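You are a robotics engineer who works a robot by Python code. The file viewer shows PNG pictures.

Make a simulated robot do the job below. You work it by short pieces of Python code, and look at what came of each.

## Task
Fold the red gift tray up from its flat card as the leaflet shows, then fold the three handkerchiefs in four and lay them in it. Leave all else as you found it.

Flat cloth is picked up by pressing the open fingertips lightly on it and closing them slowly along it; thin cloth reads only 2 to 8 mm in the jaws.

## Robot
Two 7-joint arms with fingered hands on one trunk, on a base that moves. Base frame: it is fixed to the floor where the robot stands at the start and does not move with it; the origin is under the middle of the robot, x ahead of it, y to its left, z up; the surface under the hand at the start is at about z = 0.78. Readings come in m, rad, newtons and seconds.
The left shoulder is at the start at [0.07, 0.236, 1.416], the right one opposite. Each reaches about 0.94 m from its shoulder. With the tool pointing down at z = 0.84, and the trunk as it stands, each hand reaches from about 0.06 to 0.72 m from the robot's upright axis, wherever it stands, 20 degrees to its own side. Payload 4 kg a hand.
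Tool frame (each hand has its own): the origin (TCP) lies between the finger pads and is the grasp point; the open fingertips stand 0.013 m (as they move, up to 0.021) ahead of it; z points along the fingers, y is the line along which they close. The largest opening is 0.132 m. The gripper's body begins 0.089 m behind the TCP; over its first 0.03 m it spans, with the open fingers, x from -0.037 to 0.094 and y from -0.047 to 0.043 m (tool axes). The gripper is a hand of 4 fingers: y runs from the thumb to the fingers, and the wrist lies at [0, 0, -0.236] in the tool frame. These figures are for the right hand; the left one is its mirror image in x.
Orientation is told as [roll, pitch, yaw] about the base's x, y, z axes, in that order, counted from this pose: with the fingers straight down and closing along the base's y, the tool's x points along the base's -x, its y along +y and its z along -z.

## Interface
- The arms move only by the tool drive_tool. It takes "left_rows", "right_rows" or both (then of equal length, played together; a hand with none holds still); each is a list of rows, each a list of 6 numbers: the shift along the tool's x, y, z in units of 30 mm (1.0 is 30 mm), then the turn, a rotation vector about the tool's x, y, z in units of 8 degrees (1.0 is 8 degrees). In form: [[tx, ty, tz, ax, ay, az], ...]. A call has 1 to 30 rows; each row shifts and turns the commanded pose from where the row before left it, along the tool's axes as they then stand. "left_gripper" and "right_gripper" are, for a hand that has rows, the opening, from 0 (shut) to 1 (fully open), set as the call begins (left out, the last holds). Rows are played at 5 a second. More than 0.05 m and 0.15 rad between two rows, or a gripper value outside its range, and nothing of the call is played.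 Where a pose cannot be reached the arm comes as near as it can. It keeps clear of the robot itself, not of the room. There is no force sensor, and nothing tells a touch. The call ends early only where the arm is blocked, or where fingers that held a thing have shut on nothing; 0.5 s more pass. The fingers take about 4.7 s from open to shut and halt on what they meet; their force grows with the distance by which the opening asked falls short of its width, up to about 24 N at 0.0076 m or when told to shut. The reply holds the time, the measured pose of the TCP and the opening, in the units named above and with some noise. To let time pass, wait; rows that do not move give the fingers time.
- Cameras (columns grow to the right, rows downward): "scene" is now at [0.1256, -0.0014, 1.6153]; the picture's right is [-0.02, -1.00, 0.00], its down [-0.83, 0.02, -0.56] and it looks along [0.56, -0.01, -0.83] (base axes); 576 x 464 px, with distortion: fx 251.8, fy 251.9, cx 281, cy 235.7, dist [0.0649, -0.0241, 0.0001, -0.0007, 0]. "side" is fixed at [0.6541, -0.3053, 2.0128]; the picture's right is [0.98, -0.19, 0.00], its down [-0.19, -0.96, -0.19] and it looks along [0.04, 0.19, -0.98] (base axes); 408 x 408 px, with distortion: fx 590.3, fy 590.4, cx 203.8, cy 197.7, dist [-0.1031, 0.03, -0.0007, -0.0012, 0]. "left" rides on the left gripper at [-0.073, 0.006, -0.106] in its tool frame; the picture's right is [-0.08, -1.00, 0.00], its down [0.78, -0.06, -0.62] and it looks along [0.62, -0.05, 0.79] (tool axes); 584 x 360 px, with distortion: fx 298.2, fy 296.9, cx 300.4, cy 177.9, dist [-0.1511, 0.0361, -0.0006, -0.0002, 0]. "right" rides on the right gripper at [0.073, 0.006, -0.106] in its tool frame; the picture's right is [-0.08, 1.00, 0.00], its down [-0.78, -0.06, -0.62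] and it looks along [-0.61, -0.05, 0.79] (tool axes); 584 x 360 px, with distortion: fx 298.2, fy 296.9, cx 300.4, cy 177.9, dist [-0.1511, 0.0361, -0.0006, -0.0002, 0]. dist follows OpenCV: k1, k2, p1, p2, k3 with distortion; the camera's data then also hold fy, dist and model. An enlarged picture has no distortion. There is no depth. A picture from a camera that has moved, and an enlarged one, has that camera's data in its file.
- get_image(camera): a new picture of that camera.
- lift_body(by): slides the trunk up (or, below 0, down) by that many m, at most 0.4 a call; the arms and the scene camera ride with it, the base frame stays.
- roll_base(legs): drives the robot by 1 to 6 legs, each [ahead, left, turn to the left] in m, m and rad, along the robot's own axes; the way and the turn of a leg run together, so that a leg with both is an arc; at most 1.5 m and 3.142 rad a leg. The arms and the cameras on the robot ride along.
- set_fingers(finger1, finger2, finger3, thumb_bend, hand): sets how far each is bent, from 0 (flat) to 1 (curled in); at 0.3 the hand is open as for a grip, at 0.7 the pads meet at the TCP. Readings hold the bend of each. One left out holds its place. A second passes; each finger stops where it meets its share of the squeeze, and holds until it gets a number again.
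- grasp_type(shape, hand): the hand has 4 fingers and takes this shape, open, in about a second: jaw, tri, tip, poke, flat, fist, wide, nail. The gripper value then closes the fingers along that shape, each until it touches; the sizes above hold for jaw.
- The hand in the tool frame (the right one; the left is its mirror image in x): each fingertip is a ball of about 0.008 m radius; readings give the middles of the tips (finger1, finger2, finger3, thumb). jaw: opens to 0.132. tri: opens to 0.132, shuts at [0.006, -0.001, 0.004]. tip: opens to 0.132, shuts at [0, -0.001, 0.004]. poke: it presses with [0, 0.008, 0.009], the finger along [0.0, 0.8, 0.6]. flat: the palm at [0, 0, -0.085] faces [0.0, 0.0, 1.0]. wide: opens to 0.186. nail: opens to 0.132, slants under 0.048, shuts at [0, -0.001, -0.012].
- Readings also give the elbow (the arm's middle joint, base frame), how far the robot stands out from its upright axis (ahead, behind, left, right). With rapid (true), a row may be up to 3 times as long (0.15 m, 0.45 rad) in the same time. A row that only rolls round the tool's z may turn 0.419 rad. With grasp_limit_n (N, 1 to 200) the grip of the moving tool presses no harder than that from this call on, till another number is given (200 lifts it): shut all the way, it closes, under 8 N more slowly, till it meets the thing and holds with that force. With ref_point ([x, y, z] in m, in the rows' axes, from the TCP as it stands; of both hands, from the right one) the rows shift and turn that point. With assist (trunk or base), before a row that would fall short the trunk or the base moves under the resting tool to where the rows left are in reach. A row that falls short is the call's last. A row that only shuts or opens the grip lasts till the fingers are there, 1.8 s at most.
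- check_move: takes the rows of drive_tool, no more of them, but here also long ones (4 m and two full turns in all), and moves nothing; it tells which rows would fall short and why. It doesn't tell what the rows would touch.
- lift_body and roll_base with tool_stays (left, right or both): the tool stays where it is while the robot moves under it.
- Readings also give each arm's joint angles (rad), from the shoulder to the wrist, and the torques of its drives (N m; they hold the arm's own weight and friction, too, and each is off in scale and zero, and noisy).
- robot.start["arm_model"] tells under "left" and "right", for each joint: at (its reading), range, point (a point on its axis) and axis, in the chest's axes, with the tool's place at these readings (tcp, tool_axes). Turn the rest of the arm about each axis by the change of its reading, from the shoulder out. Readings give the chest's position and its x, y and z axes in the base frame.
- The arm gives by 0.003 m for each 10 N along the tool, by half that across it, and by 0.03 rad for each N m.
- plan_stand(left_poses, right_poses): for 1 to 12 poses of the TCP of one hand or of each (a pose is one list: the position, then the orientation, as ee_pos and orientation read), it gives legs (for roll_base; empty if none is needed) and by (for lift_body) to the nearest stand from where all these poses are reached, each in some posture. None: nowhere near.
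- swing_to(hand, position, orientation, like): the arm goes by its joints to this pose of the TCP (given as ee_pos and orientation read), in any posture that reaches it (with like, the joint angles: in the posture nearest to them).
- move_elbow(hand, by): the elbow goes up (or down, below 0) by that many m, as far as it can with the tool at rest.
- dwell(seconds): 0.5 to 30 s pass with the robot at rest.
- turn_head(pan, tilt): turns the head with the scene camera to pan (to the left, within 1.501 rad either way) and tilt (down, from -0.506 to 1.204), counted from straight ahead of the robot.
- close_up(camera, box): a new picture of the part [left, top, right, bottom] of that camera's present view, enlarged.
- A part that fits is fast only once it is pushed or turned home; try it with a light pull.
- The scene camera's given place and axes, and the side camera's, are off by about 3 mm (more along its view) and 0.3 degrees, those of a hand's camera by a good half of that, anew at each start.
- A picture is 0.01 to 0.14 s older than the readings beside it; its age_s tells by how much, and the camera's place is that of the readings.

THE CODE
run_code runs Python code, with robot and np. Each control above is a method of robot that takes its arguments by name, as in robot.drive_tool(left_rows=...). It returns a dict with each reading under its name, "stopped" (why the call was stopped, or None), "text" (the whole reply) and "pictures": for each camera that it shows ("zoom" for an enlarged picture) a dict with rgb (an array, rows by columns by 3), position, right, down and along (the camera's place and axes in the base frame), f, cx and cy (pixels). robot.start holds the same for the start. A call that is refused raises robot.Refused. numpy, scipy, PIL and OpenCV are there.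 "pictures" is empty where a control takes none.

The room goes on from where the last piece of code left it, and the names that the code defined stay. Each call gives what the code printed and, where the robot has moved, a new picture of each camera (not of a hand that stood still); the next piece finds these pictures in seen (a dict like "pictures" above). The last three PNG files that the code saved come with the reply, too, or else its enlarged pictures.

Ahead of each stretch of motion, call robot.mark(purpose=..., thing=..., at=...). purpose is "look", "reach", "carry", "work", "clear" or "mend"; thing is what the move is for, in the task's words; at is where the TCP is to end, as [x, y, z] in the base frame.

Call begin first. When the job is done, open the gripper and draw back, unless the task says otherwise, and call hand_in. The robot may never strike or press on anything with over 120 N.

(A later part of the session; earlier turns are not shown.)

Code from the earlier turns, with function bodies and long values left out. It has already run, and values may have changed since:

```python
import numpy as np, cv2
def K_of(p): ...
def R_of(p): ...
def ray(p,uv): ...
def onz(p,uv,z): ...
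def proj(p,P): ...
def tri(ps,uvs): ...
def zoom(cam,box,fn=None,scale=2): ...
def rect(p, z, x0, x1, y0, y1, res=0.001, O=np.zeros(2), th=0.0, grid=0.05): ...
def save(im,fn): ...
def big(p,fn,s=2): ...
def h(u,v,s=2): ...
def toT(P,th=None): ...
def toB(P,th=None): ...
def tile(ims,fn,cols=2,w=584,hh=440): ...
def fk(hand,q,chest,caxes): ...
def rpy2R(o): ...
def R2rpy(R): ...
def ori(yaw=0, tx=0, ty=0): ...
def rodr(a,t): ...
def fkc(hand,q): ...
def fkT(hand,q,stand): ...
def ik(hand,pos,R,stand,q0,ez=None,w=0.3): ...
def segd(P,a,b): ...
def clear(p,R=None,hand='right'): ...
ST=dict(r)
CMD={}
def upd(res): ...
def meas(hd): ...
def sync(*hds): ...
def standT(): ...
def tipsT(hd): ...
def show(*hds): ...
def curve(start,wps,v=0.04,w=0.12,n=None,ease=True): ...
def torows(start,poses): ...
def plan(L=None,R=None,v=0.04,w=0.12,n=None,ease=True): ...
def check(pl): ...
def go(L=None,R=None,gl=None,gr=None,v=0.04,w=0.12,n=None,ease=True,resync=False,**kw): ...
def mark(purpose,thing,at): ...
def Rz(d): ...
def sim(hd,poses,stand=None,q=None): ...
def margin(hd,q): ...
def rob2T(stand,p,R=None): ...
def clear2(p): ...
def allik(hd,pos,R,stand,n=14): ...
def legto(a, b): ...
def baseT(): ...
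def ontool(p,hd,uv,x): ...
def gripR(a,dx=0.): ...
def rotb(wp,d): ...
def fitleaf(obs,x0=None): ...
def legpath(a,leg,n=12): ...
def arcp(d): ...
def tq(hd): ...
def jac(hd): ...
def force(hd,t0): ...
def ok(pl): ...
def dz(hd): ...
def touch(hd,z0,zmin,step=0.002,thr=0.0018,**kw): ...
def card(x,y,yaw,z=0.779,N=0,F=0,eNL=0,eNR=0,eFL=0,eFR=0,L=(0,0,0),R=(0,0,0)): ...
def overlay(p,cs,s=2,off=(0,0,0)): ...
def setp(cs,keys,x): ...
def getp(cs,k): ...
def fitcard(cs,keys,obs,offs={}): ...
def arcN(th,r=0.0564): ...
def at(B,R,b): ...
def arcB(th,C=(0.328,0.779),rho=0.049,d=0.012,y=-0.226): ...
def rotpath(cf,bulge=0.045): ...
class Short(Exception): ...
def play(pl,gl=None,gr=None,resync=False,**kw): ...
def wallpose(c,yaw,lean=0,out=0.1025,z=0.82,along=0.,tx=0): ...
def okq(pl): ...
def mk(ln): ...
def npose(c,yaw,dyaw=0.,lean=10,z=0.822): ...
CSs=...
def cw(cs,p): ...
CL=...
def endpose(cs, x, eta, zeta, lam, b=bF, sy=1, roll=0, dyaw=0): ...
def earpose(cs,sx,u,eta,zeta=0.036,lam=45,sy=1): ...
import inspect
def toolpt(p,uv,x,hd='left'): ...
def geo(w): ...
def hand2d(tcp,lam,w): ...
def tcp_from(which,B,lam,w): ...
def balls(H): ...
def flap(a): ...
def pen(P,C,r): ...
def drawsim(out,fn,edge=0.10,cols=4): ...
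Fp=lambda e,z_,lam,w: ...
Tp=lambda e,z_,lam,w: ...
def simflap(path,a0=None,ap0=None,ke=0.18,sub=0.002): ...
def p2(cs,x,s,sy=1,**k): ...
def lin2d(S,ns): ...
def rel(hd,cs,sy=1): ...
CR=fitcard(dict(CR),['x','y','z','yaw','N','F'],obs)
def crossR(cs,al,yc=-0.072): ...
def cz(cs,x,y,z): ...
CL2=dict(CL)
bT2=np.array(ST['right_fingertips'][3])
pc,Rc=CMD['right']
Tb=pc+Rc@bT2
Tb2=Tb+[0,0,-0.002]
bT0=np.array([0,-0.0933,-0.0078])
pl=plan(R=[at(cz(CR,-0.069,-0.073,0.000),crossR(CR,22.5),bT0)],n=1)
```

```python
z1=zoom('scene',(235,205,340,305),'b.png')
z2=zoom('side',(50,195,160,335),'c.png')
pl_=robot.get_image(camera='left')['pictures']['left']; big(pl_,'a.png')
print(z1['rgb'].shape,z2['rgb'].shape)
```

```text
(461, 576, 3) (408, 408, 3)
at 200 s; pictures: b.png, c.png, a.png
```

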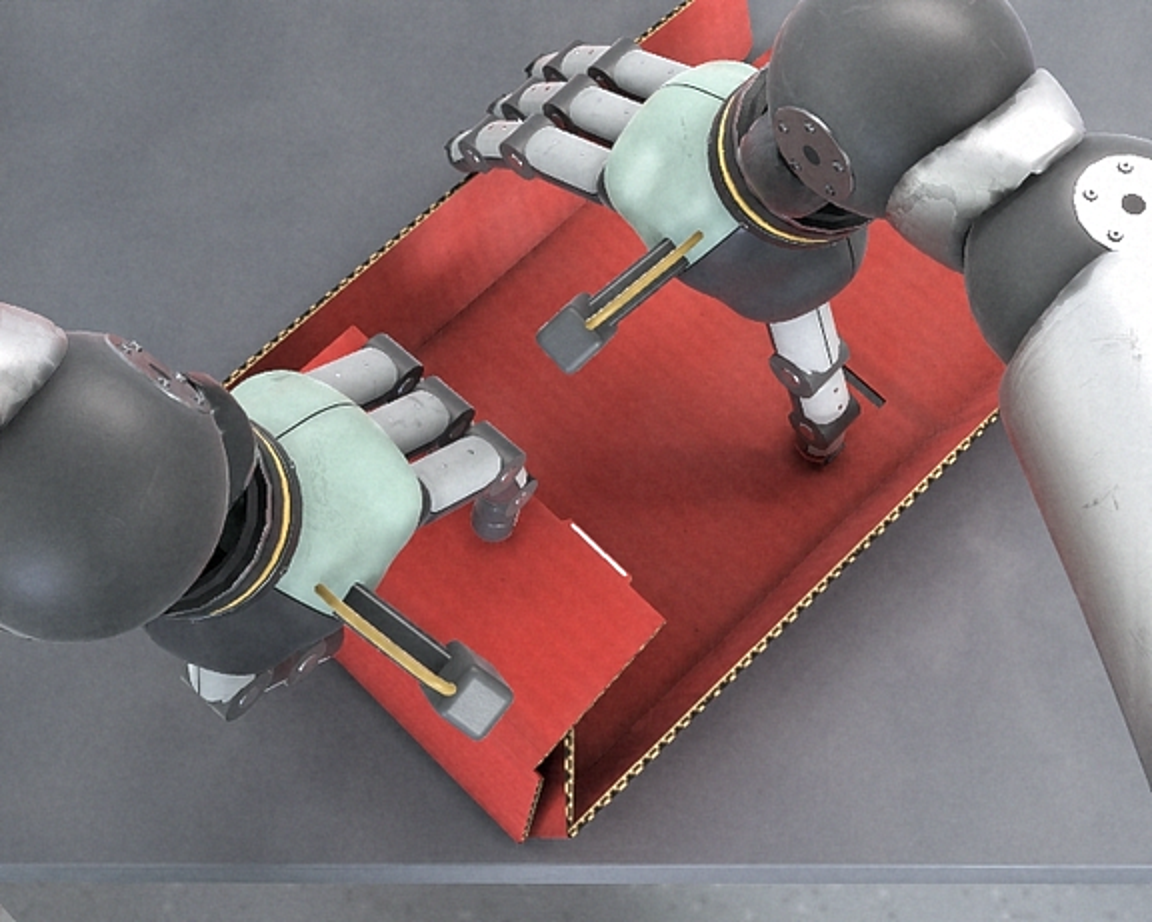

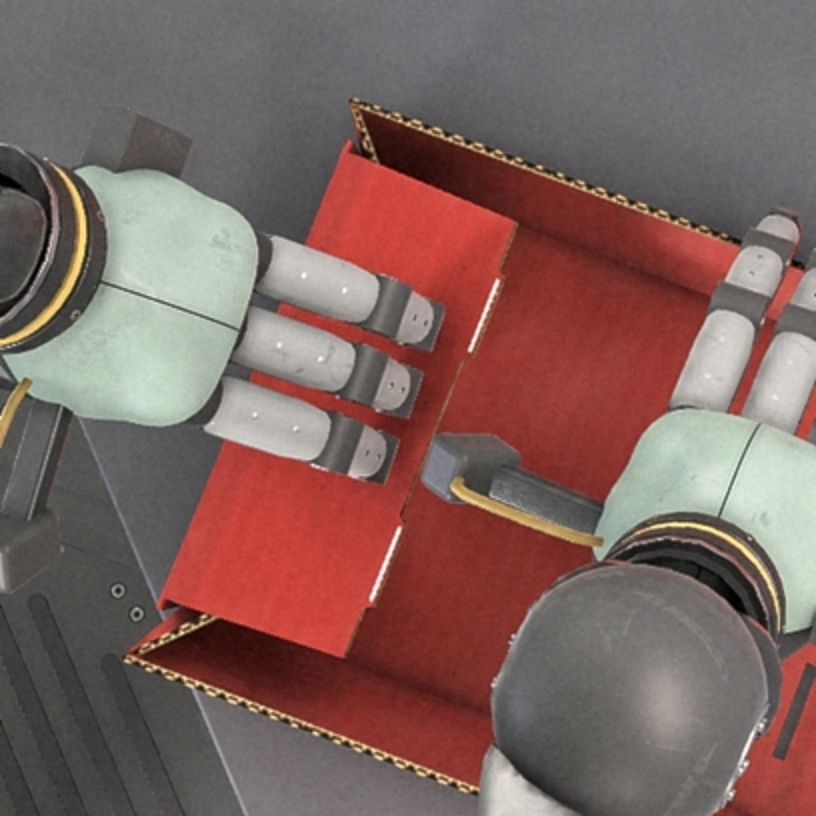

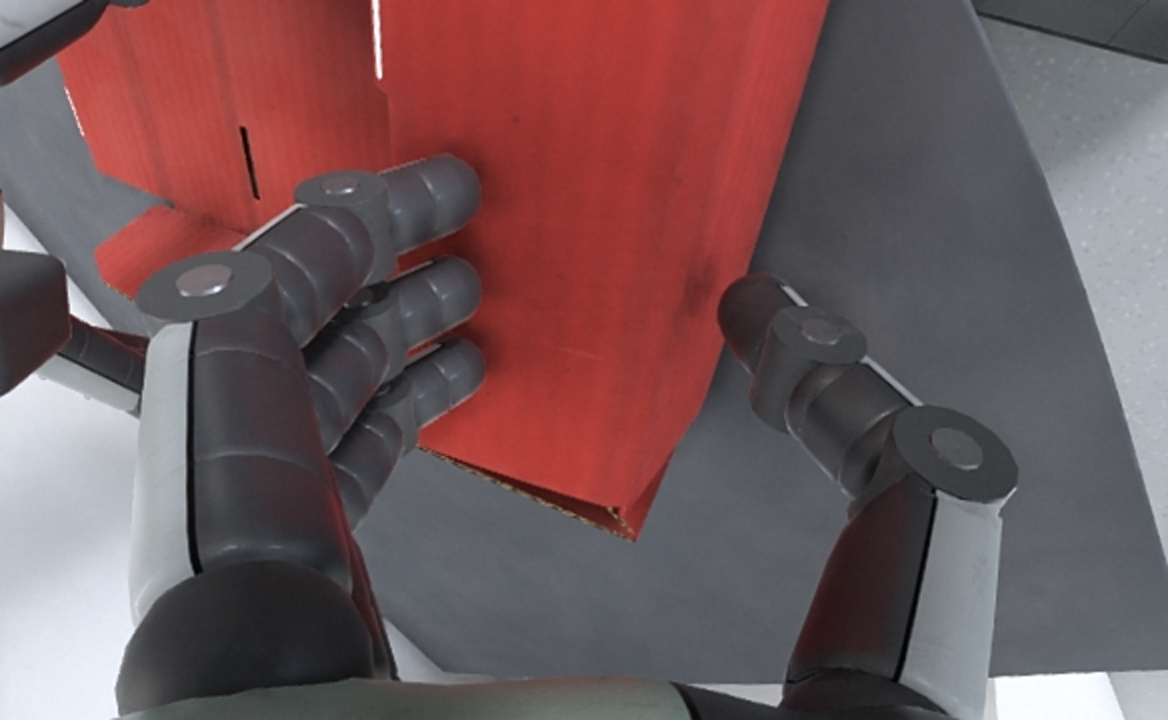

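```python
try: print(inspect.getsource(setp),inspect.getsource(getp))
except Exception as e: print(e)
print(CSs)
obs=[(z1,'Lo',3,h(541,772)),(z1,'Lo',0,h(521,843)),(z1,'N',2,h(571,836)),(z1,'Li',3,h(665,622)),(z1,'Li',2,h(356,325)),(z1,'slotNR',1,h(880,408)),
     (z2,'F',2,h(353,102)),(z2,'N',2,h(127,656)),(z2,'Lo',2,h(347,141)),(z2,'Lo',3,h(162,604)),(z2,'Li',2,h(516,224)),(z2,'Li',3,h(346,656)),(z2,'slotNR',1,h(774,754)),(z2,'slotNR',0,h(809,662))]
c0=dict(CSs,L=[95,60,20],N=72,F=76,eNL=130,eFL=120)
C1=fitcard(c0,['x','y','yaw','N','F','L0','L1','L2'],obs,offs={id(z2):(0,0.005,-0.001)})
save(overlay(z1,C1),'a.png'); save(overlay(z2,C1,off=(0,0.005,-0.001)),'b.png')
```

```text
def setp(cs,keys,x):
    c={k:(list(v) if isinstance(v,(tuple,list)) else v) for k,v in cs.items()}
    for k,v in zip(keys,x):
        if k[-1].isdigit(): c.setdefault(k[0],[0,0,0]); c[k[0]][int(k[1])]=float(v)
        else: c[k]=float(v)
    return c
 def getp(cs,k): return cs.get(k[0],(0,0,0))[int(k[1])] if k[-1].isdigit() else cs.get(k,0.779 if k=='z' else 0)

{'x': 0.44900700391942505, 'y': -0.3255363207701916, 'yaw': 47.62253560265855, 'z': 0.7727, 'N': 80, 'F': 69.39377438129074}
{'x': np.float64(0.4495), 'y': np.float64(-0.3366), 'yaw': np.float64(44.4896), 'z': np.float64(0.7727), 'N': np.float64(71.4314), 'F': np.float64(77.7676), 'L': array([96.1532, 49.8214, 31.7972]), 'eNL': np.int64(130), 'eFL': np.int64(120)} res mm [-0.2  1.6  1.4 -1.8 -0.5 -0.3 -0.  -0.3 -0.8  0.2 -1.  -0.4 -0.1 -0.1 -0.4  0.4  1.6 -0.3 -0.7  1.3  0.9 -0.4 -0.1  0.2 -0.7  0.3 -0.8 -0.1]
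at 200 s; pictures: a.png, b.png
```

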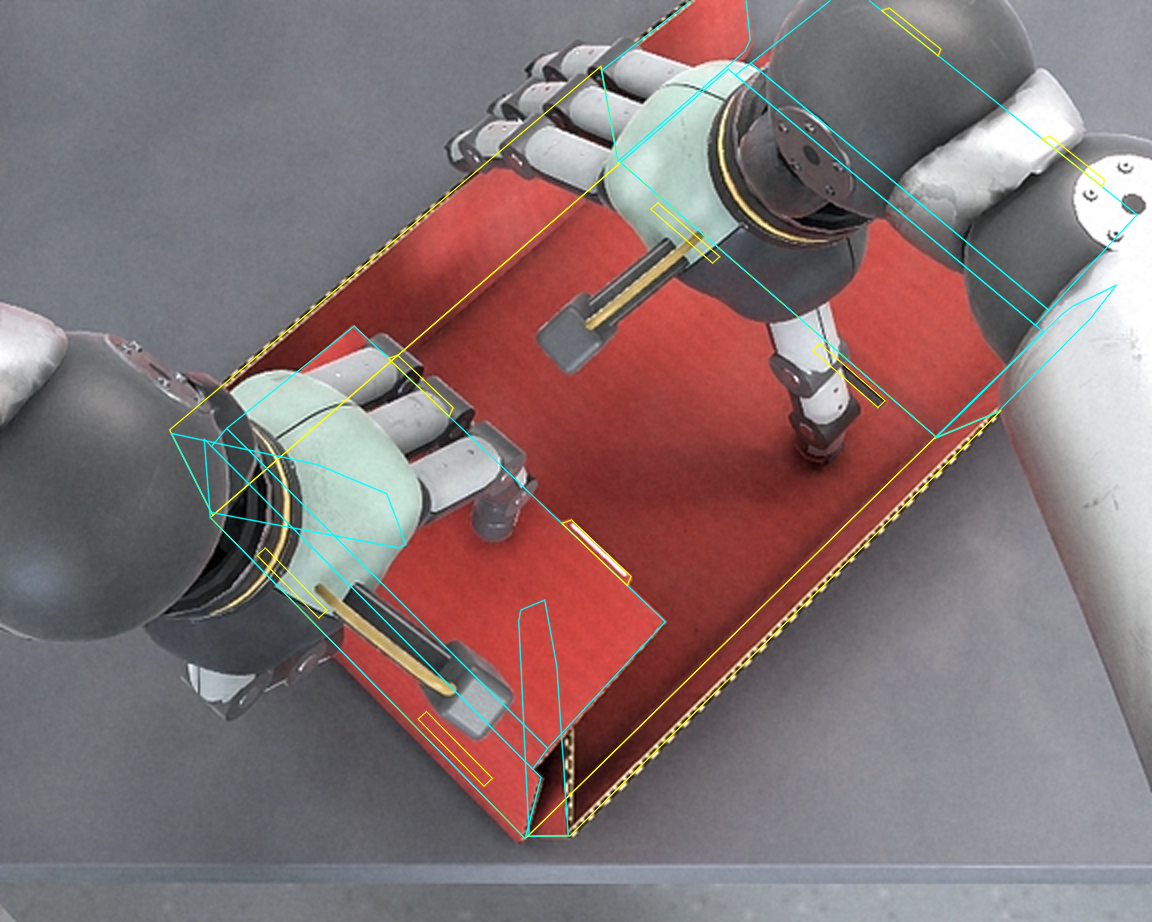

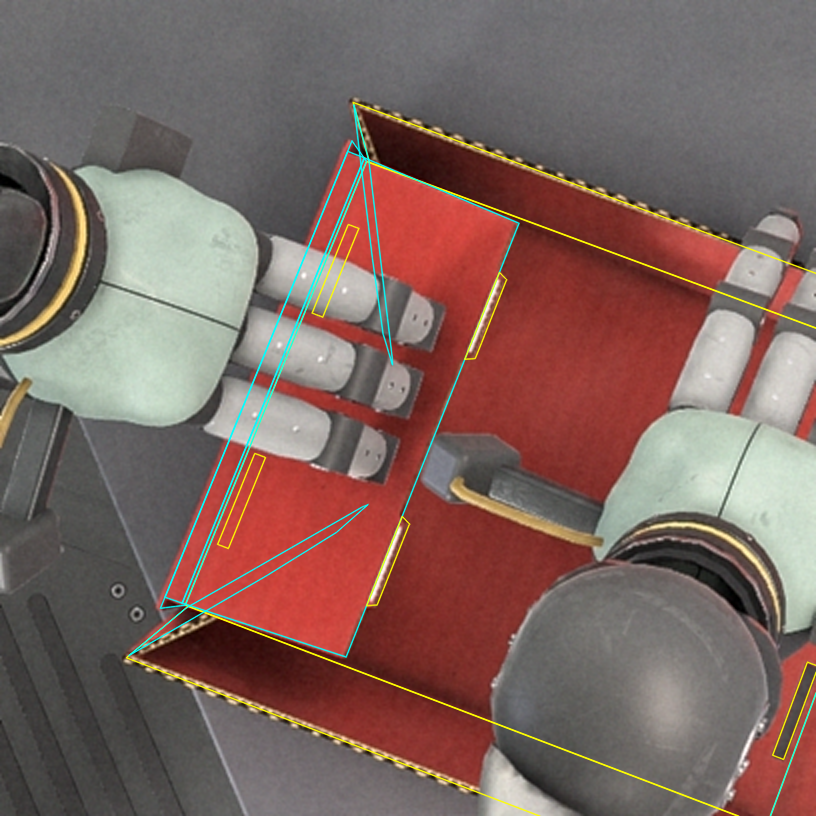

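```python
CL2=dict(CL,x=C1['x']+0.0055,y=C1['y']+0.0064,yaw=C1['yaw'])
print(rel('left',CL2))
cur=rel('left',CL2); xh=cur[3,0]
pL,RL=CMD['left']; ey=Rz(CL2['yaw'])@np.array([0,1.,0])
R2=Rz(CL2['yaw']-CL['yaw'])@RL
Fb=pL+RL@np.array([0,0.034,0.005])
tgt=at(Fb+ey*0.009+[0,0,0.001],R2,np.array([0,0.034,0.005]))
mark('mend','red gift tray end wall',tgt[0])
go(L=[tgt],n=4)
show(); print(rel('left',CL2)); print(np.round((tipsT('right')-cz(CR,0,0,0))@Rz(CR['yaw']),4),ST['right_bend'])
z1=zoom('scene',(235,205,340,305),'b.png')
z2=zoom('side',(50,195,160,335),'c.png')
```

```text
[[-0.0167 -0.0529  0.0828]
 [ 0.0062 -0.0525  0.0827]
 [ 0.0294 -0.0506  0.082 ]
 [ 0.0021  0.0127  0.057 ]]
t 201.5 stopped None stand [-0.006 -0.314  1.416 -0.001]
left T [ 0.3885 -0.254   0.8543] d [1.7 0.1 0.9] dR [-0.3 -0.4  0. ] z [ 0.27 -0.27 -0.92] y [ 0.65 -0.66  0.38] w 0.0534 jaw
   q [ 0.76  0.7  -1.56  1.93 -0.7  -0.8   1.48] tq [ 7.21  2.47  6.55  7.13  0.3   0.33 -0.16] elb [0.26 0.12 1.21]
right T [ 0.5217 -0.3632  0.8134] d [3.  2.2 8.5] dR [-1.3  0.9 -0.5] z [ 0.25  0.26 -0.93] y [0.64 0.68 0.36] w 0.1543 fingers
   q [ 0.1  -0.04 -0.18  1.44 -0.52 -1.19 -0.11] tq [ 2.66  1.8   0.57  1.68  0.29 -0.49 -0.19] elb [ 0.13 -0.53  1.08]
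[[-0.0168 -0.0464  0.0843]
 [ 0.0062 -0.0448  0.0841]
 [ 0.0288 -0.0455  0.0842]
 [ 0.0056  0.0204  0.058 ]]
[[ 0.0948 -0.0518  0.0595]
 [ 0.0938 -0.0744  0.0596]
 [ 0.0911 -0.097   0.0588]
 [-0.0659 -0.0727  0.0112]] [0.3, 0.31, 0.32, 0.01]
at 202 s; pictures: scene, right, left, side, b.png, c.png
```

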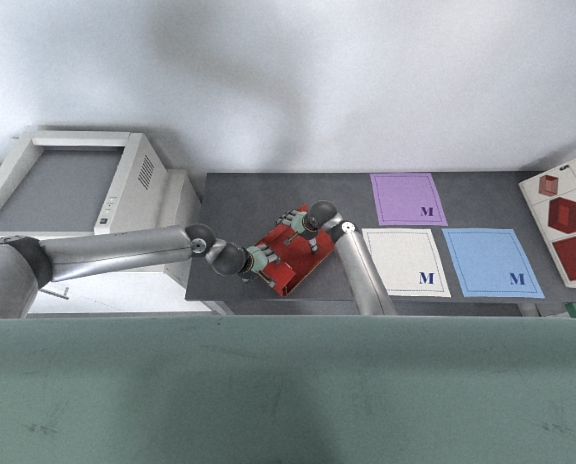

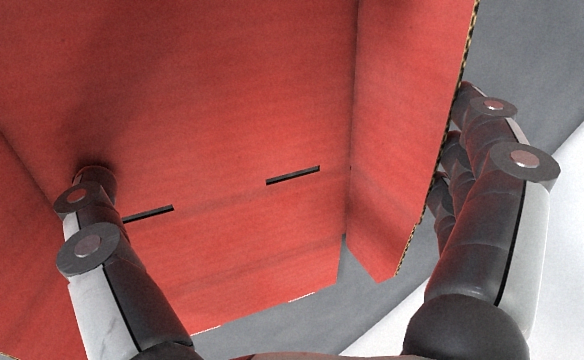

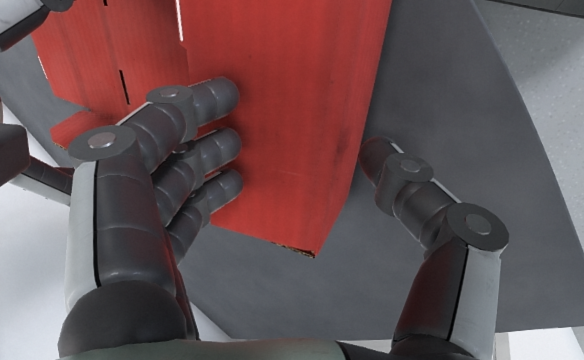

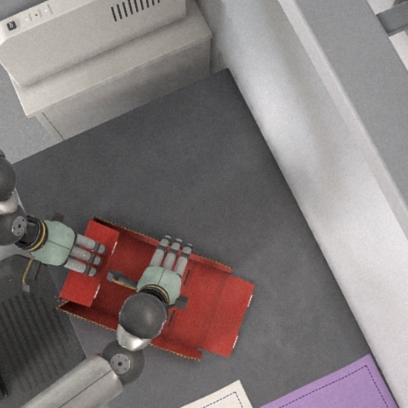

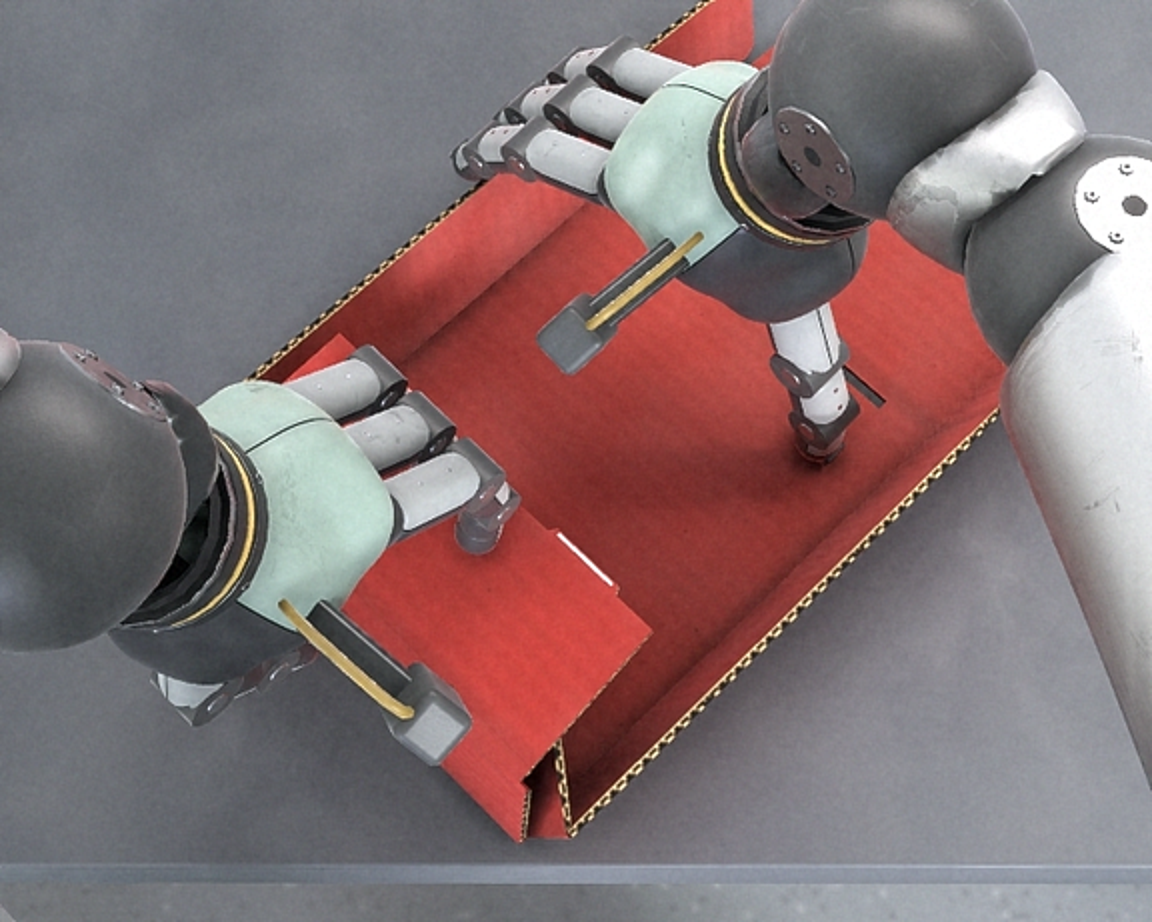

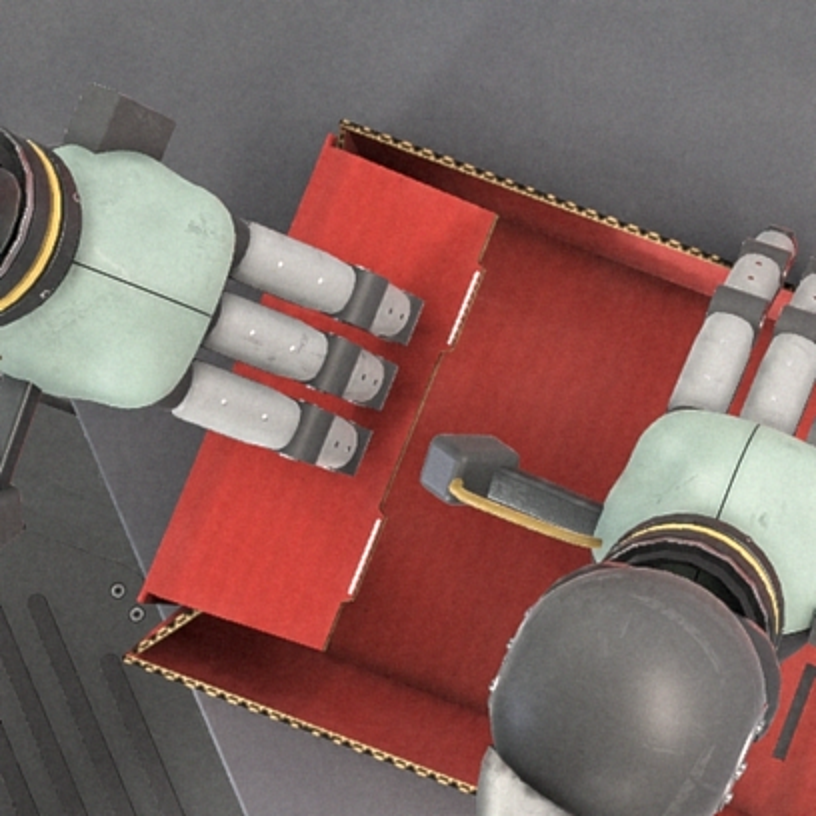

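```python
pL,RL=CMD['left']
go(L=[(pL+[0,0,-0.008]+ey*0.001,RL)],n=5)
show(); print(rel('left',CL2)); print(np.round((tipsT('right')-cz(CR,0,0,0))@Rz(CR['yaw']),4),ST['right_bend'])
z1=zoom('scene',(235,205,340,305),'b.png')
z2=zoom('side',(50,195,160,335),'c.png')
```

```text
t 203.5 stopped None stand [-0.006 -0.313  1.416 -0.001]
left T [ 0.3876 -0.2533  0.8479] d [1.5 0.1 2.5] dR [-0.3 -0.4  0.1] z [ 0.27 -0.27 -0.92] y [ 0.65 -0.66  0.38] w 0.0531 jaw
   q [ 0.74  0.7  -1.56  1.92 -0.67 -0.79  1.46] tq [ 7.28  2.14  6.68  4.98  0.1   0.24 -0.16] elb [0.26 0.12 1.21]
right T [ 0.5218 -0.3631  0.8133] d [3.1 2.3 8.4] dR [-1.3  0.9 -0.5] z [ 0.25  0.26 -0.93] y [0.64 0.68 0.36] w 0.1493 fingers
   q [ 0.1  -0.04 -0.18  1.44 -0.52 -1.19 -0.11] tq [ 3.39  1.91  1.3   1.2   0.4  -0.88 -0.15] elb [ 0.13 -0.53  1.07]
[[-0.017  -0.0429  0.0772]
 [ 0.0062 -0.0448  0.0775]
 [ 0.0287 -0.0443  0.0778]
 [ 0.0054  0.0216  0.0516]]
[[ 0.0903 -0.0511  0.057 ]
 [ 0.0907 -0.0735  0.0584]
 [ 0.0872 -0.0973  0.0569]
 [-0.0658 -0.0728  0.0111]] [0.33, 0.32, 0.35, 0.0]
at 203 s; pictures: scene, left, side, b.png, c.png
```

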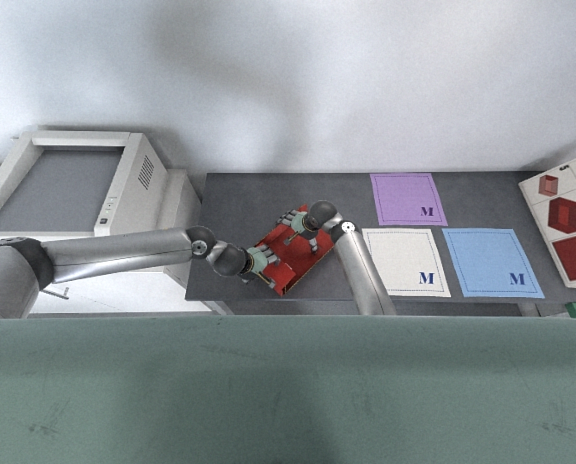

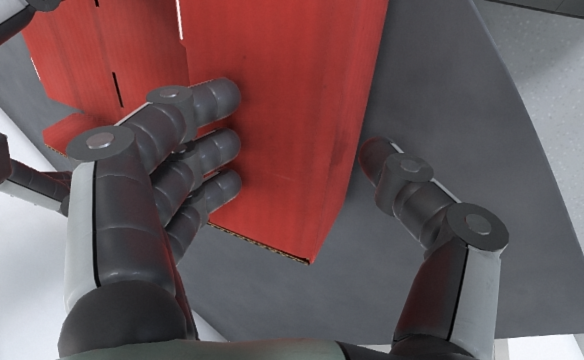

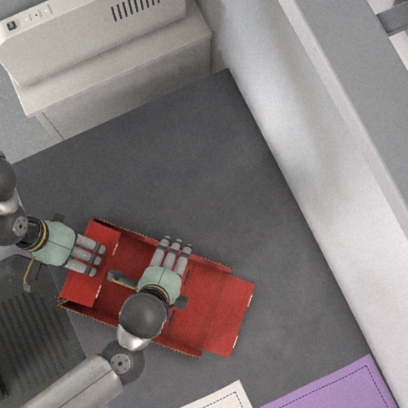

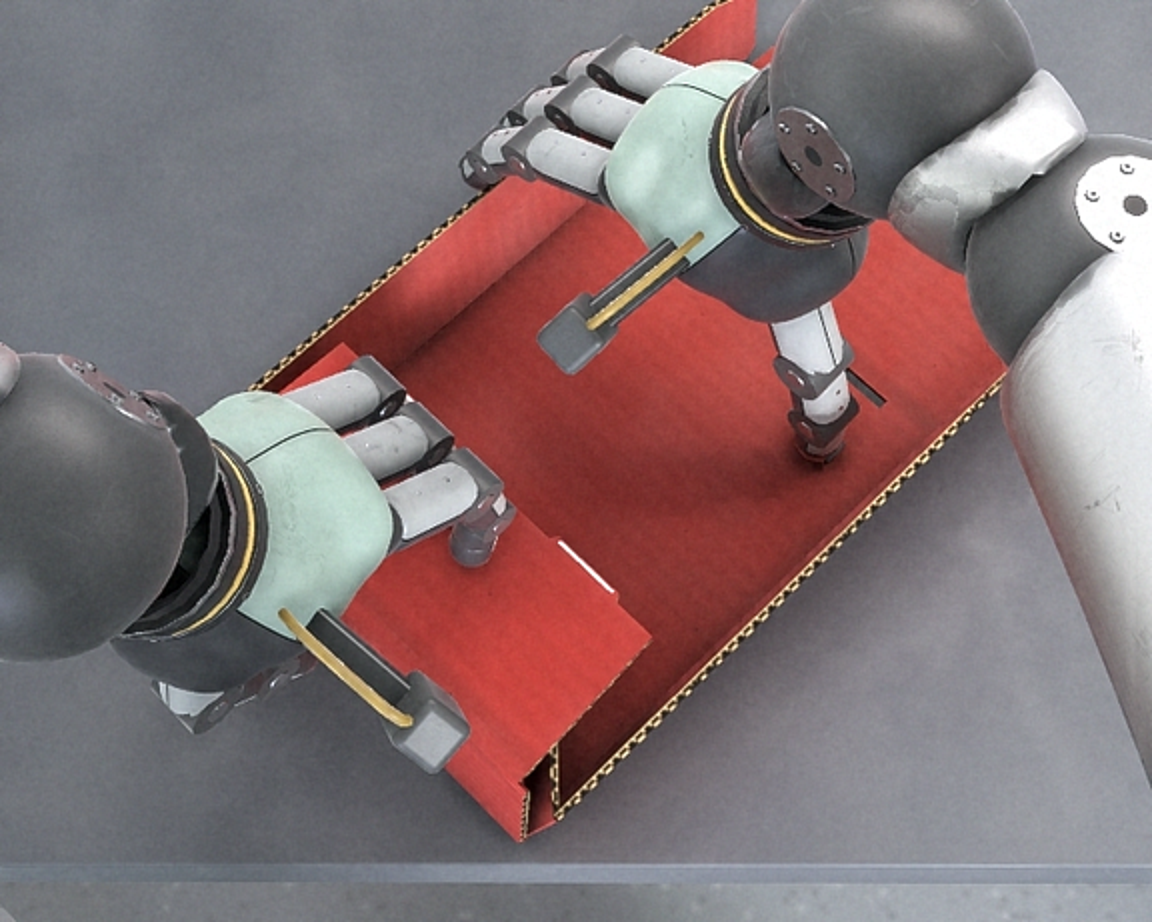

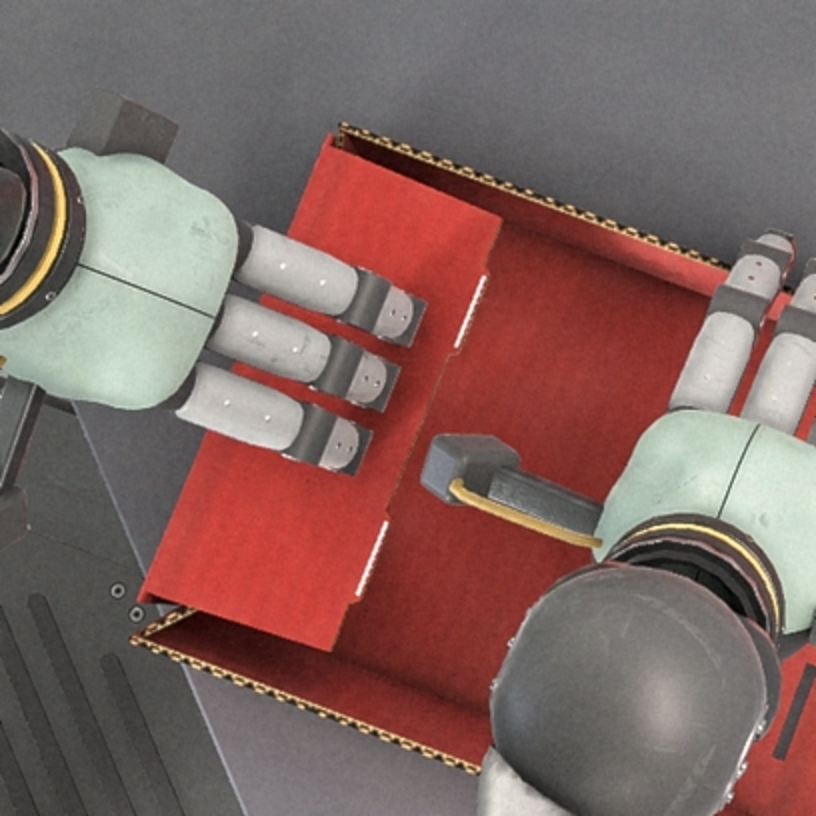

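```python
CR2=dict(CR,x=CL2['x']+(Rz(45)@np.array([-0.0103,0.002,0]))[0],y=CL2['y']+(Rz(45)@np.array([-0.0103,0.002,0]))[1],yaw=CL2['yaw']-0.7,N=78,F=88)
prr=robot.get_image(camera='right')['pictures']['right']
save(overlay(prr,CR2),'a.png')
bFw=lambda w:np.array([0,w/2+0.008,0.005])
pc,Rc=CMD['right']
W1=(pc+[0,0,0.03]+Rz(45)@np.array([0.006,0,0]),Rc)
W2=(cz(CR2,-0.01,-0.07,0.088),crossR(CR2,0))
W3=at(cz(CR2,-0.005,-0.07,0.042),crossR(CR2,-21),bFw(0.1))
W4=at(cz(CR2,-0.005,-0.07,0.004),crossR(CR2,-21),bFw(0.1))
pl=plan(R=[W1,W2,W3,W4],v=0.025); print(len(pl['right']),okq(pl))
for q,ep,er,pts in sim('right',pl['right'])[::3]: print(np.round(q,2),round(ep,4),round(er,3))
```

```text
11 (True, '')
[ 0.09 -0.05 -0.16  1.44 -0.55 -1.18 -0.12] 0.0 0.0
[ 0.15 -0.11 -0.16  1.51 -0.55 -1.55 -0.06] 0.0 0.0
[ 0.22 -0.11 -0.22  1.43 -0.51 -1.85 -0.01] 0.0 0.0
[ 0.32 -0.08 -0.32  1.17 -0.47 -1.86  0.03] 0.0 0.0
at 203 s; pictures: scene, side, a.png
```

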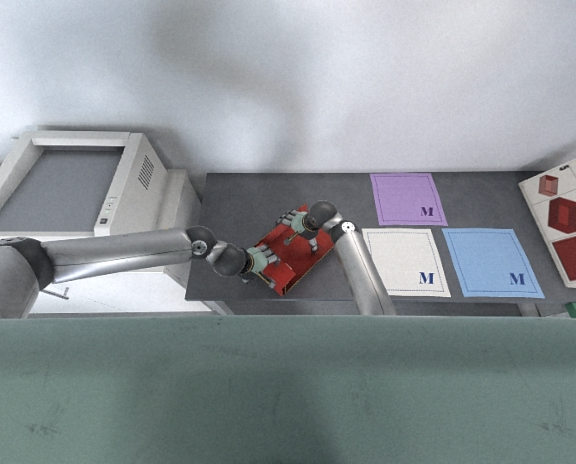

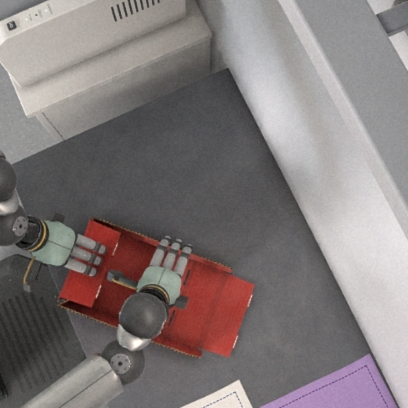

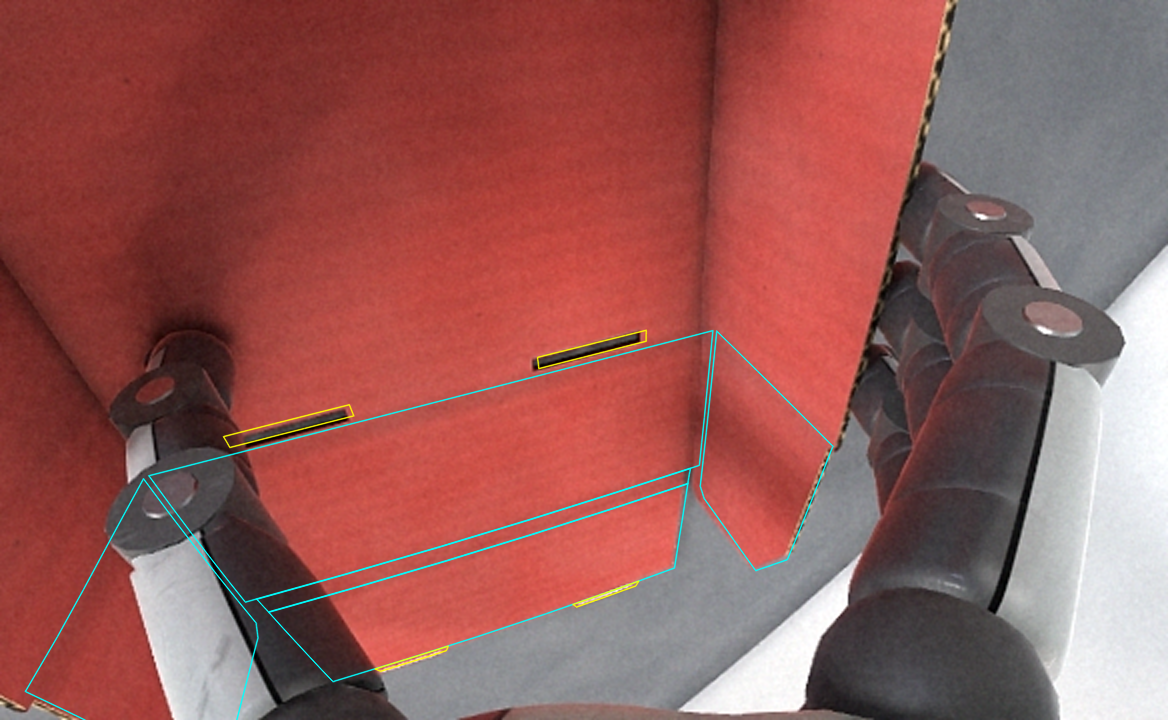

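```python
mark('mend','red gift tray long wall',W4[0])
go(R=[W1],n=4)
go(R=[W2,W3],gr=0.76,v=0.02,w=0.09)
show(); print(rel('left',CL2)); print(np.round((tipsT('right')-cz(CR2,0,0,0))@Rz(CR2['yaw']),4),ST['right_bend'])
prr=robot.get_image(camera='right')['pictures']['right']
save(overlay(prr,CR2),'a.png')
z2=zoom('side',(50,195,160,335),'c.png')
```

```text
t 207.2 stopped None stand [-0.004 -0.315  1.417 -0.001]
left T [ 0.3873 -0.2537  0.8465] d [ 1.3 -0.3  1.1] dR [-0.2 -0.2  0. ] z [ 0.27 -0.27 -0.93] y [ 0.65 -0.66  0.38] w 0.0525 jaw
   q [ 0.74  0.7  -1.56  1.92 -0.67 -0.8   1.46] tq [ 7.69  2.5   7.08  5.64  0.21  0.2  -0.09] elb [0.26 0.12 1.21]
right T [ 0.4539 -0.4268  0.8434] d [ 0.6 -0.5 -0.5] dR [-0.1  0.1 -0.1] z [-0.26 -0.25 -0.93] y [ 0.67  0.64 -0.36] w 0.0992 jaw
   q [ 0.29 -0.1  -0.28  1.27 -0.49 -1.95  0.03] tq [13.87 -5.58 -0.32  7.69  0.09 -0.35  0.05] elb [ 0.19 -0.51  1.1 ]
[[-0.0175 -0.0431  0.0757]
 [ 0.0054 -0.0438  0.0756]
 [ 0.029  -0.0436  0.0753]
 [ 0.005   0.0215  0.0504]]
[[-0.005  -0.0482  0.042 ]
 [-0.0044 -0.071   0.0419]
 [-0.0029 -0.0941  0.0417]
 [-0.1135 -0.0714  0.0852]] [0.39, 0.4, 0.39, 0.4]
at 207 s; pictures: scene, right, side, a.png, c.png
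```

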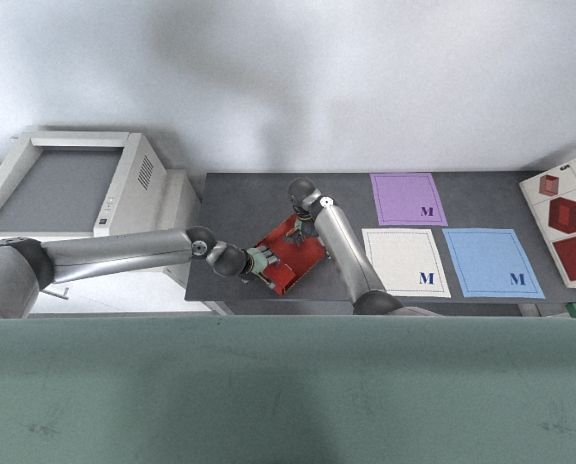

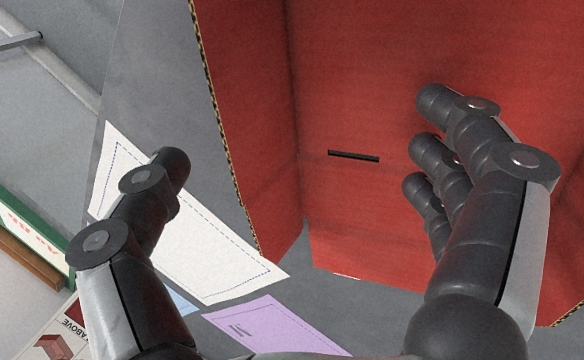

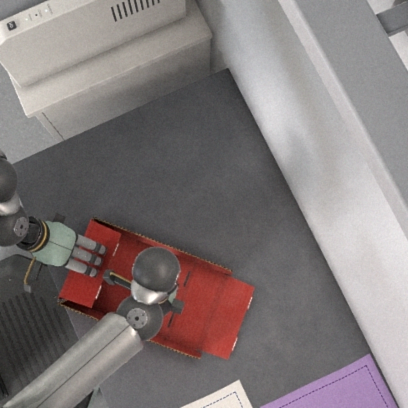

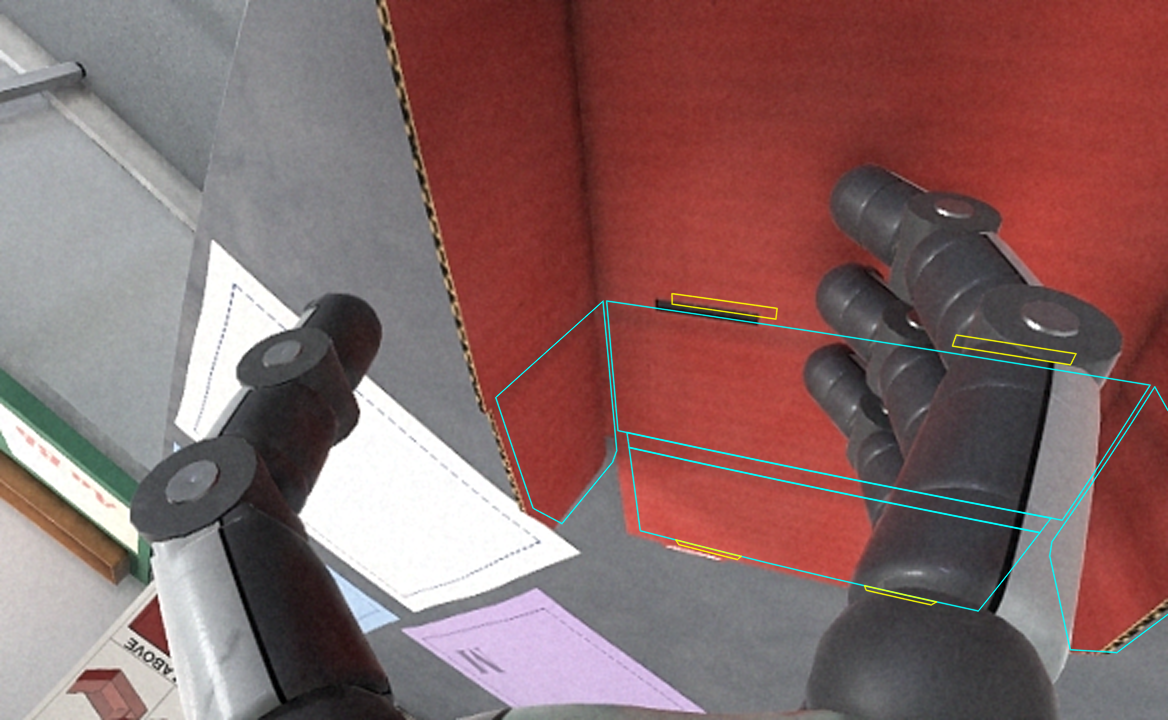

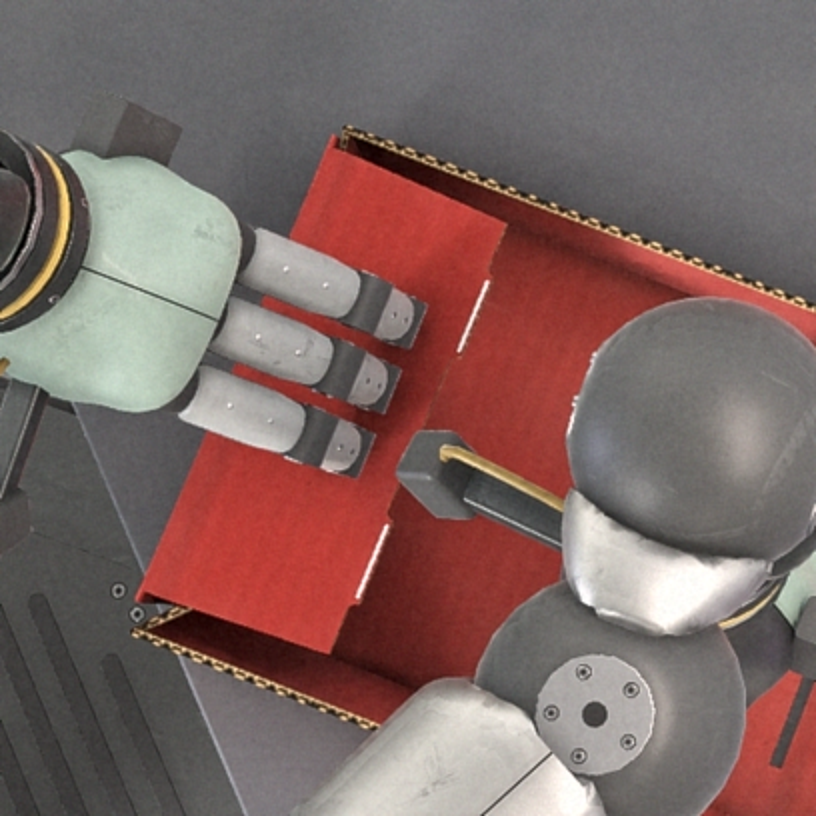

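```python
d=Rz(CR2['yaw'])@np.array([-0.004,-0.002,0]); CR3=dict(CR2,x=CR2['x']+d[0],y=CR2['y']+d[1],yaw=CR2['yaw']-0.8)
W4=at(cz(CR3,-0.001,-0.07,0.004),crossR(CR3,-21),bFw(0.1))
go(R=[W4],n=5)
print(np.round((tipsT('right')-cz(CR3,0,0,0))@Rz(CR3['yaw']),4))
W5=at(cz(CR3,-0.001,-0.07,0.004),crossR(CR3,-21),bFw(0.084))
go(R=[W5],n=4,gr=0.084/0.132,ease=False)
show(); print(rel('left',CL2)); print(np.round((tipsT('right')-cz(CR3,0,0,0))@Rz(CR3['yaw']),4),ST['right_bend'])
z1=zoom('scene',(235,205,340,305),'b.png')
z2=zoom('side',(50,195,160,335),'c.png')
```

```text
[[-0.0004 -0.0482  0.0116]
 [ 0.0005 -0.0714  0.0107]
 [ 0.0009 -0.0946  0.0122]
 [-0.1071 -0.0715  0.0514]]
t 210.0 stopped None stand [-0.005 -0.315  1.417 -0.001]
left T [ 0.3872 -0.2538  0.8457] d [ 1.1 -0.4  0.3] dR [-0.  -0.2  0. ] z [ 0.27 -0.27 -0.93] y [ 0.65 -0.66  0.38] w 0.0525 jaw
   q [ 0.74  0.7  -1.56  1.91 -0.68 -0.8   1.46] tq [ 8.13  1.57  7.79  7.52  0.4   0.16 -0.06] elb [0.26 0.12 1.21]
right T [ 0.4606 -0.4242  0.8057] d [ 1.7 -1.4  2.7] dR [ 0.7 -0.7 -0.2] z [-0.25 -0.23 -0.94] y [ 0.69  0.64 -0.34] w 0.0647 jaw
   q [ 0.33 -0.08 -0.33  1.12 -0.46 -1.8   0.05] tq [11.92 -6.26 -0.58  5.24  0.13  1.15  0.05] elb [ 0.2  -0.51  1.1 ]
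[[-0.0177 -0.0431  0.0747]
 [ 0.0052 -0.0438  0.0747]
 [ 0.0288 -0.0436  0.0745]
 [ 0.0048  0.0216  0.0496]]
[[-0.0108 -0.0494  0.0107]
 [-0.01   -0.0714  0.0109]
 [-0.0095 -0.095   0.0109]
 [-0.0873 -0.0714  0.0405]] [0.51, 0.51, 0.51, 0.5]
at 210 s; pictures: scene, right, side, b.png, c.png
```

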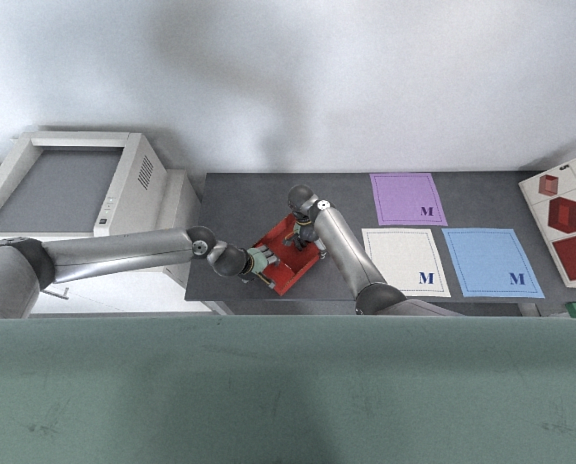

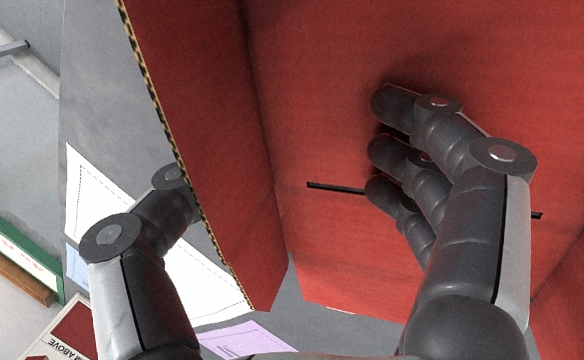

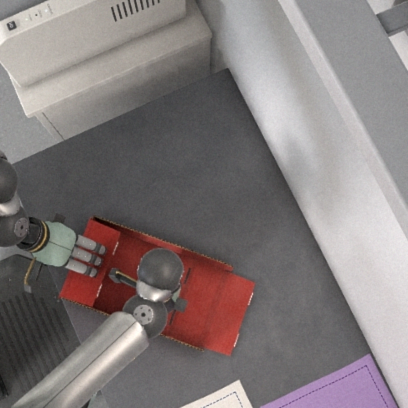

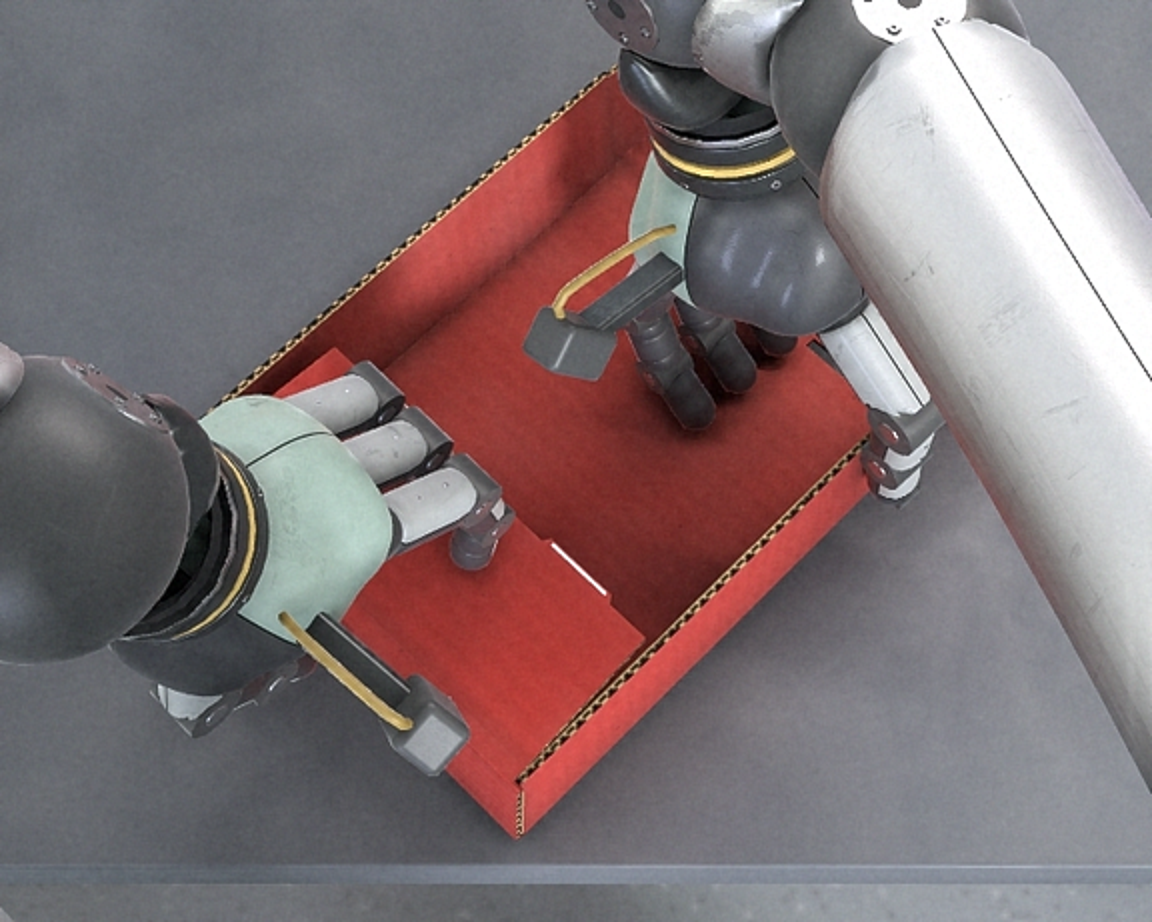

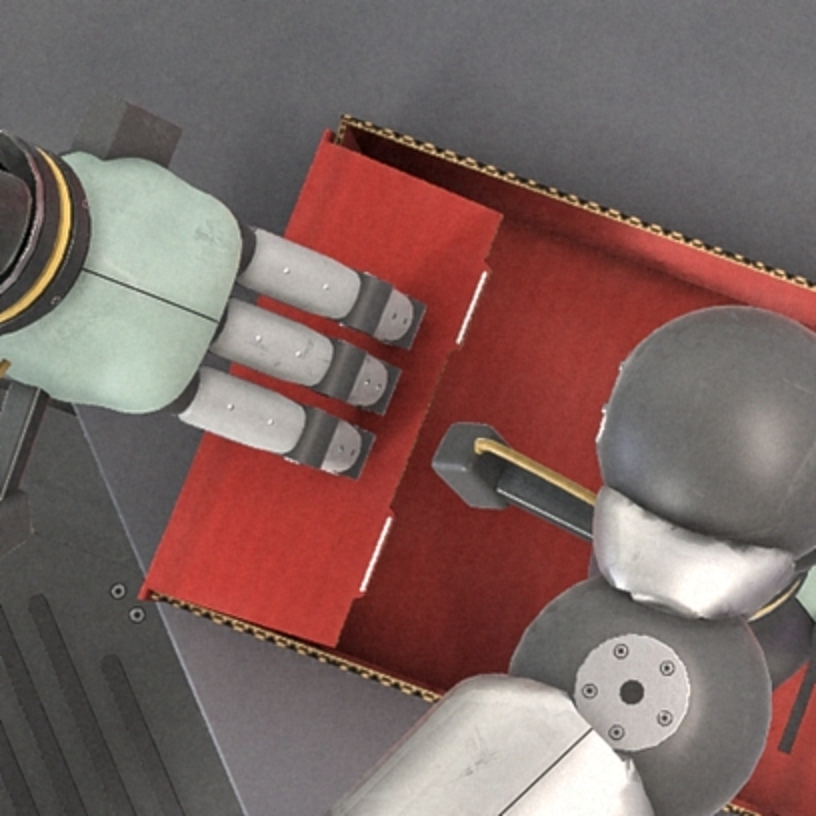

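```python
z2=zoom('side',(55,270,115,330),'c.png')
z1=zoom('scene',(262,262,302,298),'b.png')
prr=robot.get_image(camera='right'); upd(prr); print(ST['clock'],ST['right_gripper_width'])
pll=robot.get_image(camera='left')['pictures']['left']; big(pll,'a.png')
```

```text
210.0 0.0647
at 210 s; pictures: c.png, b.png, a.png
```

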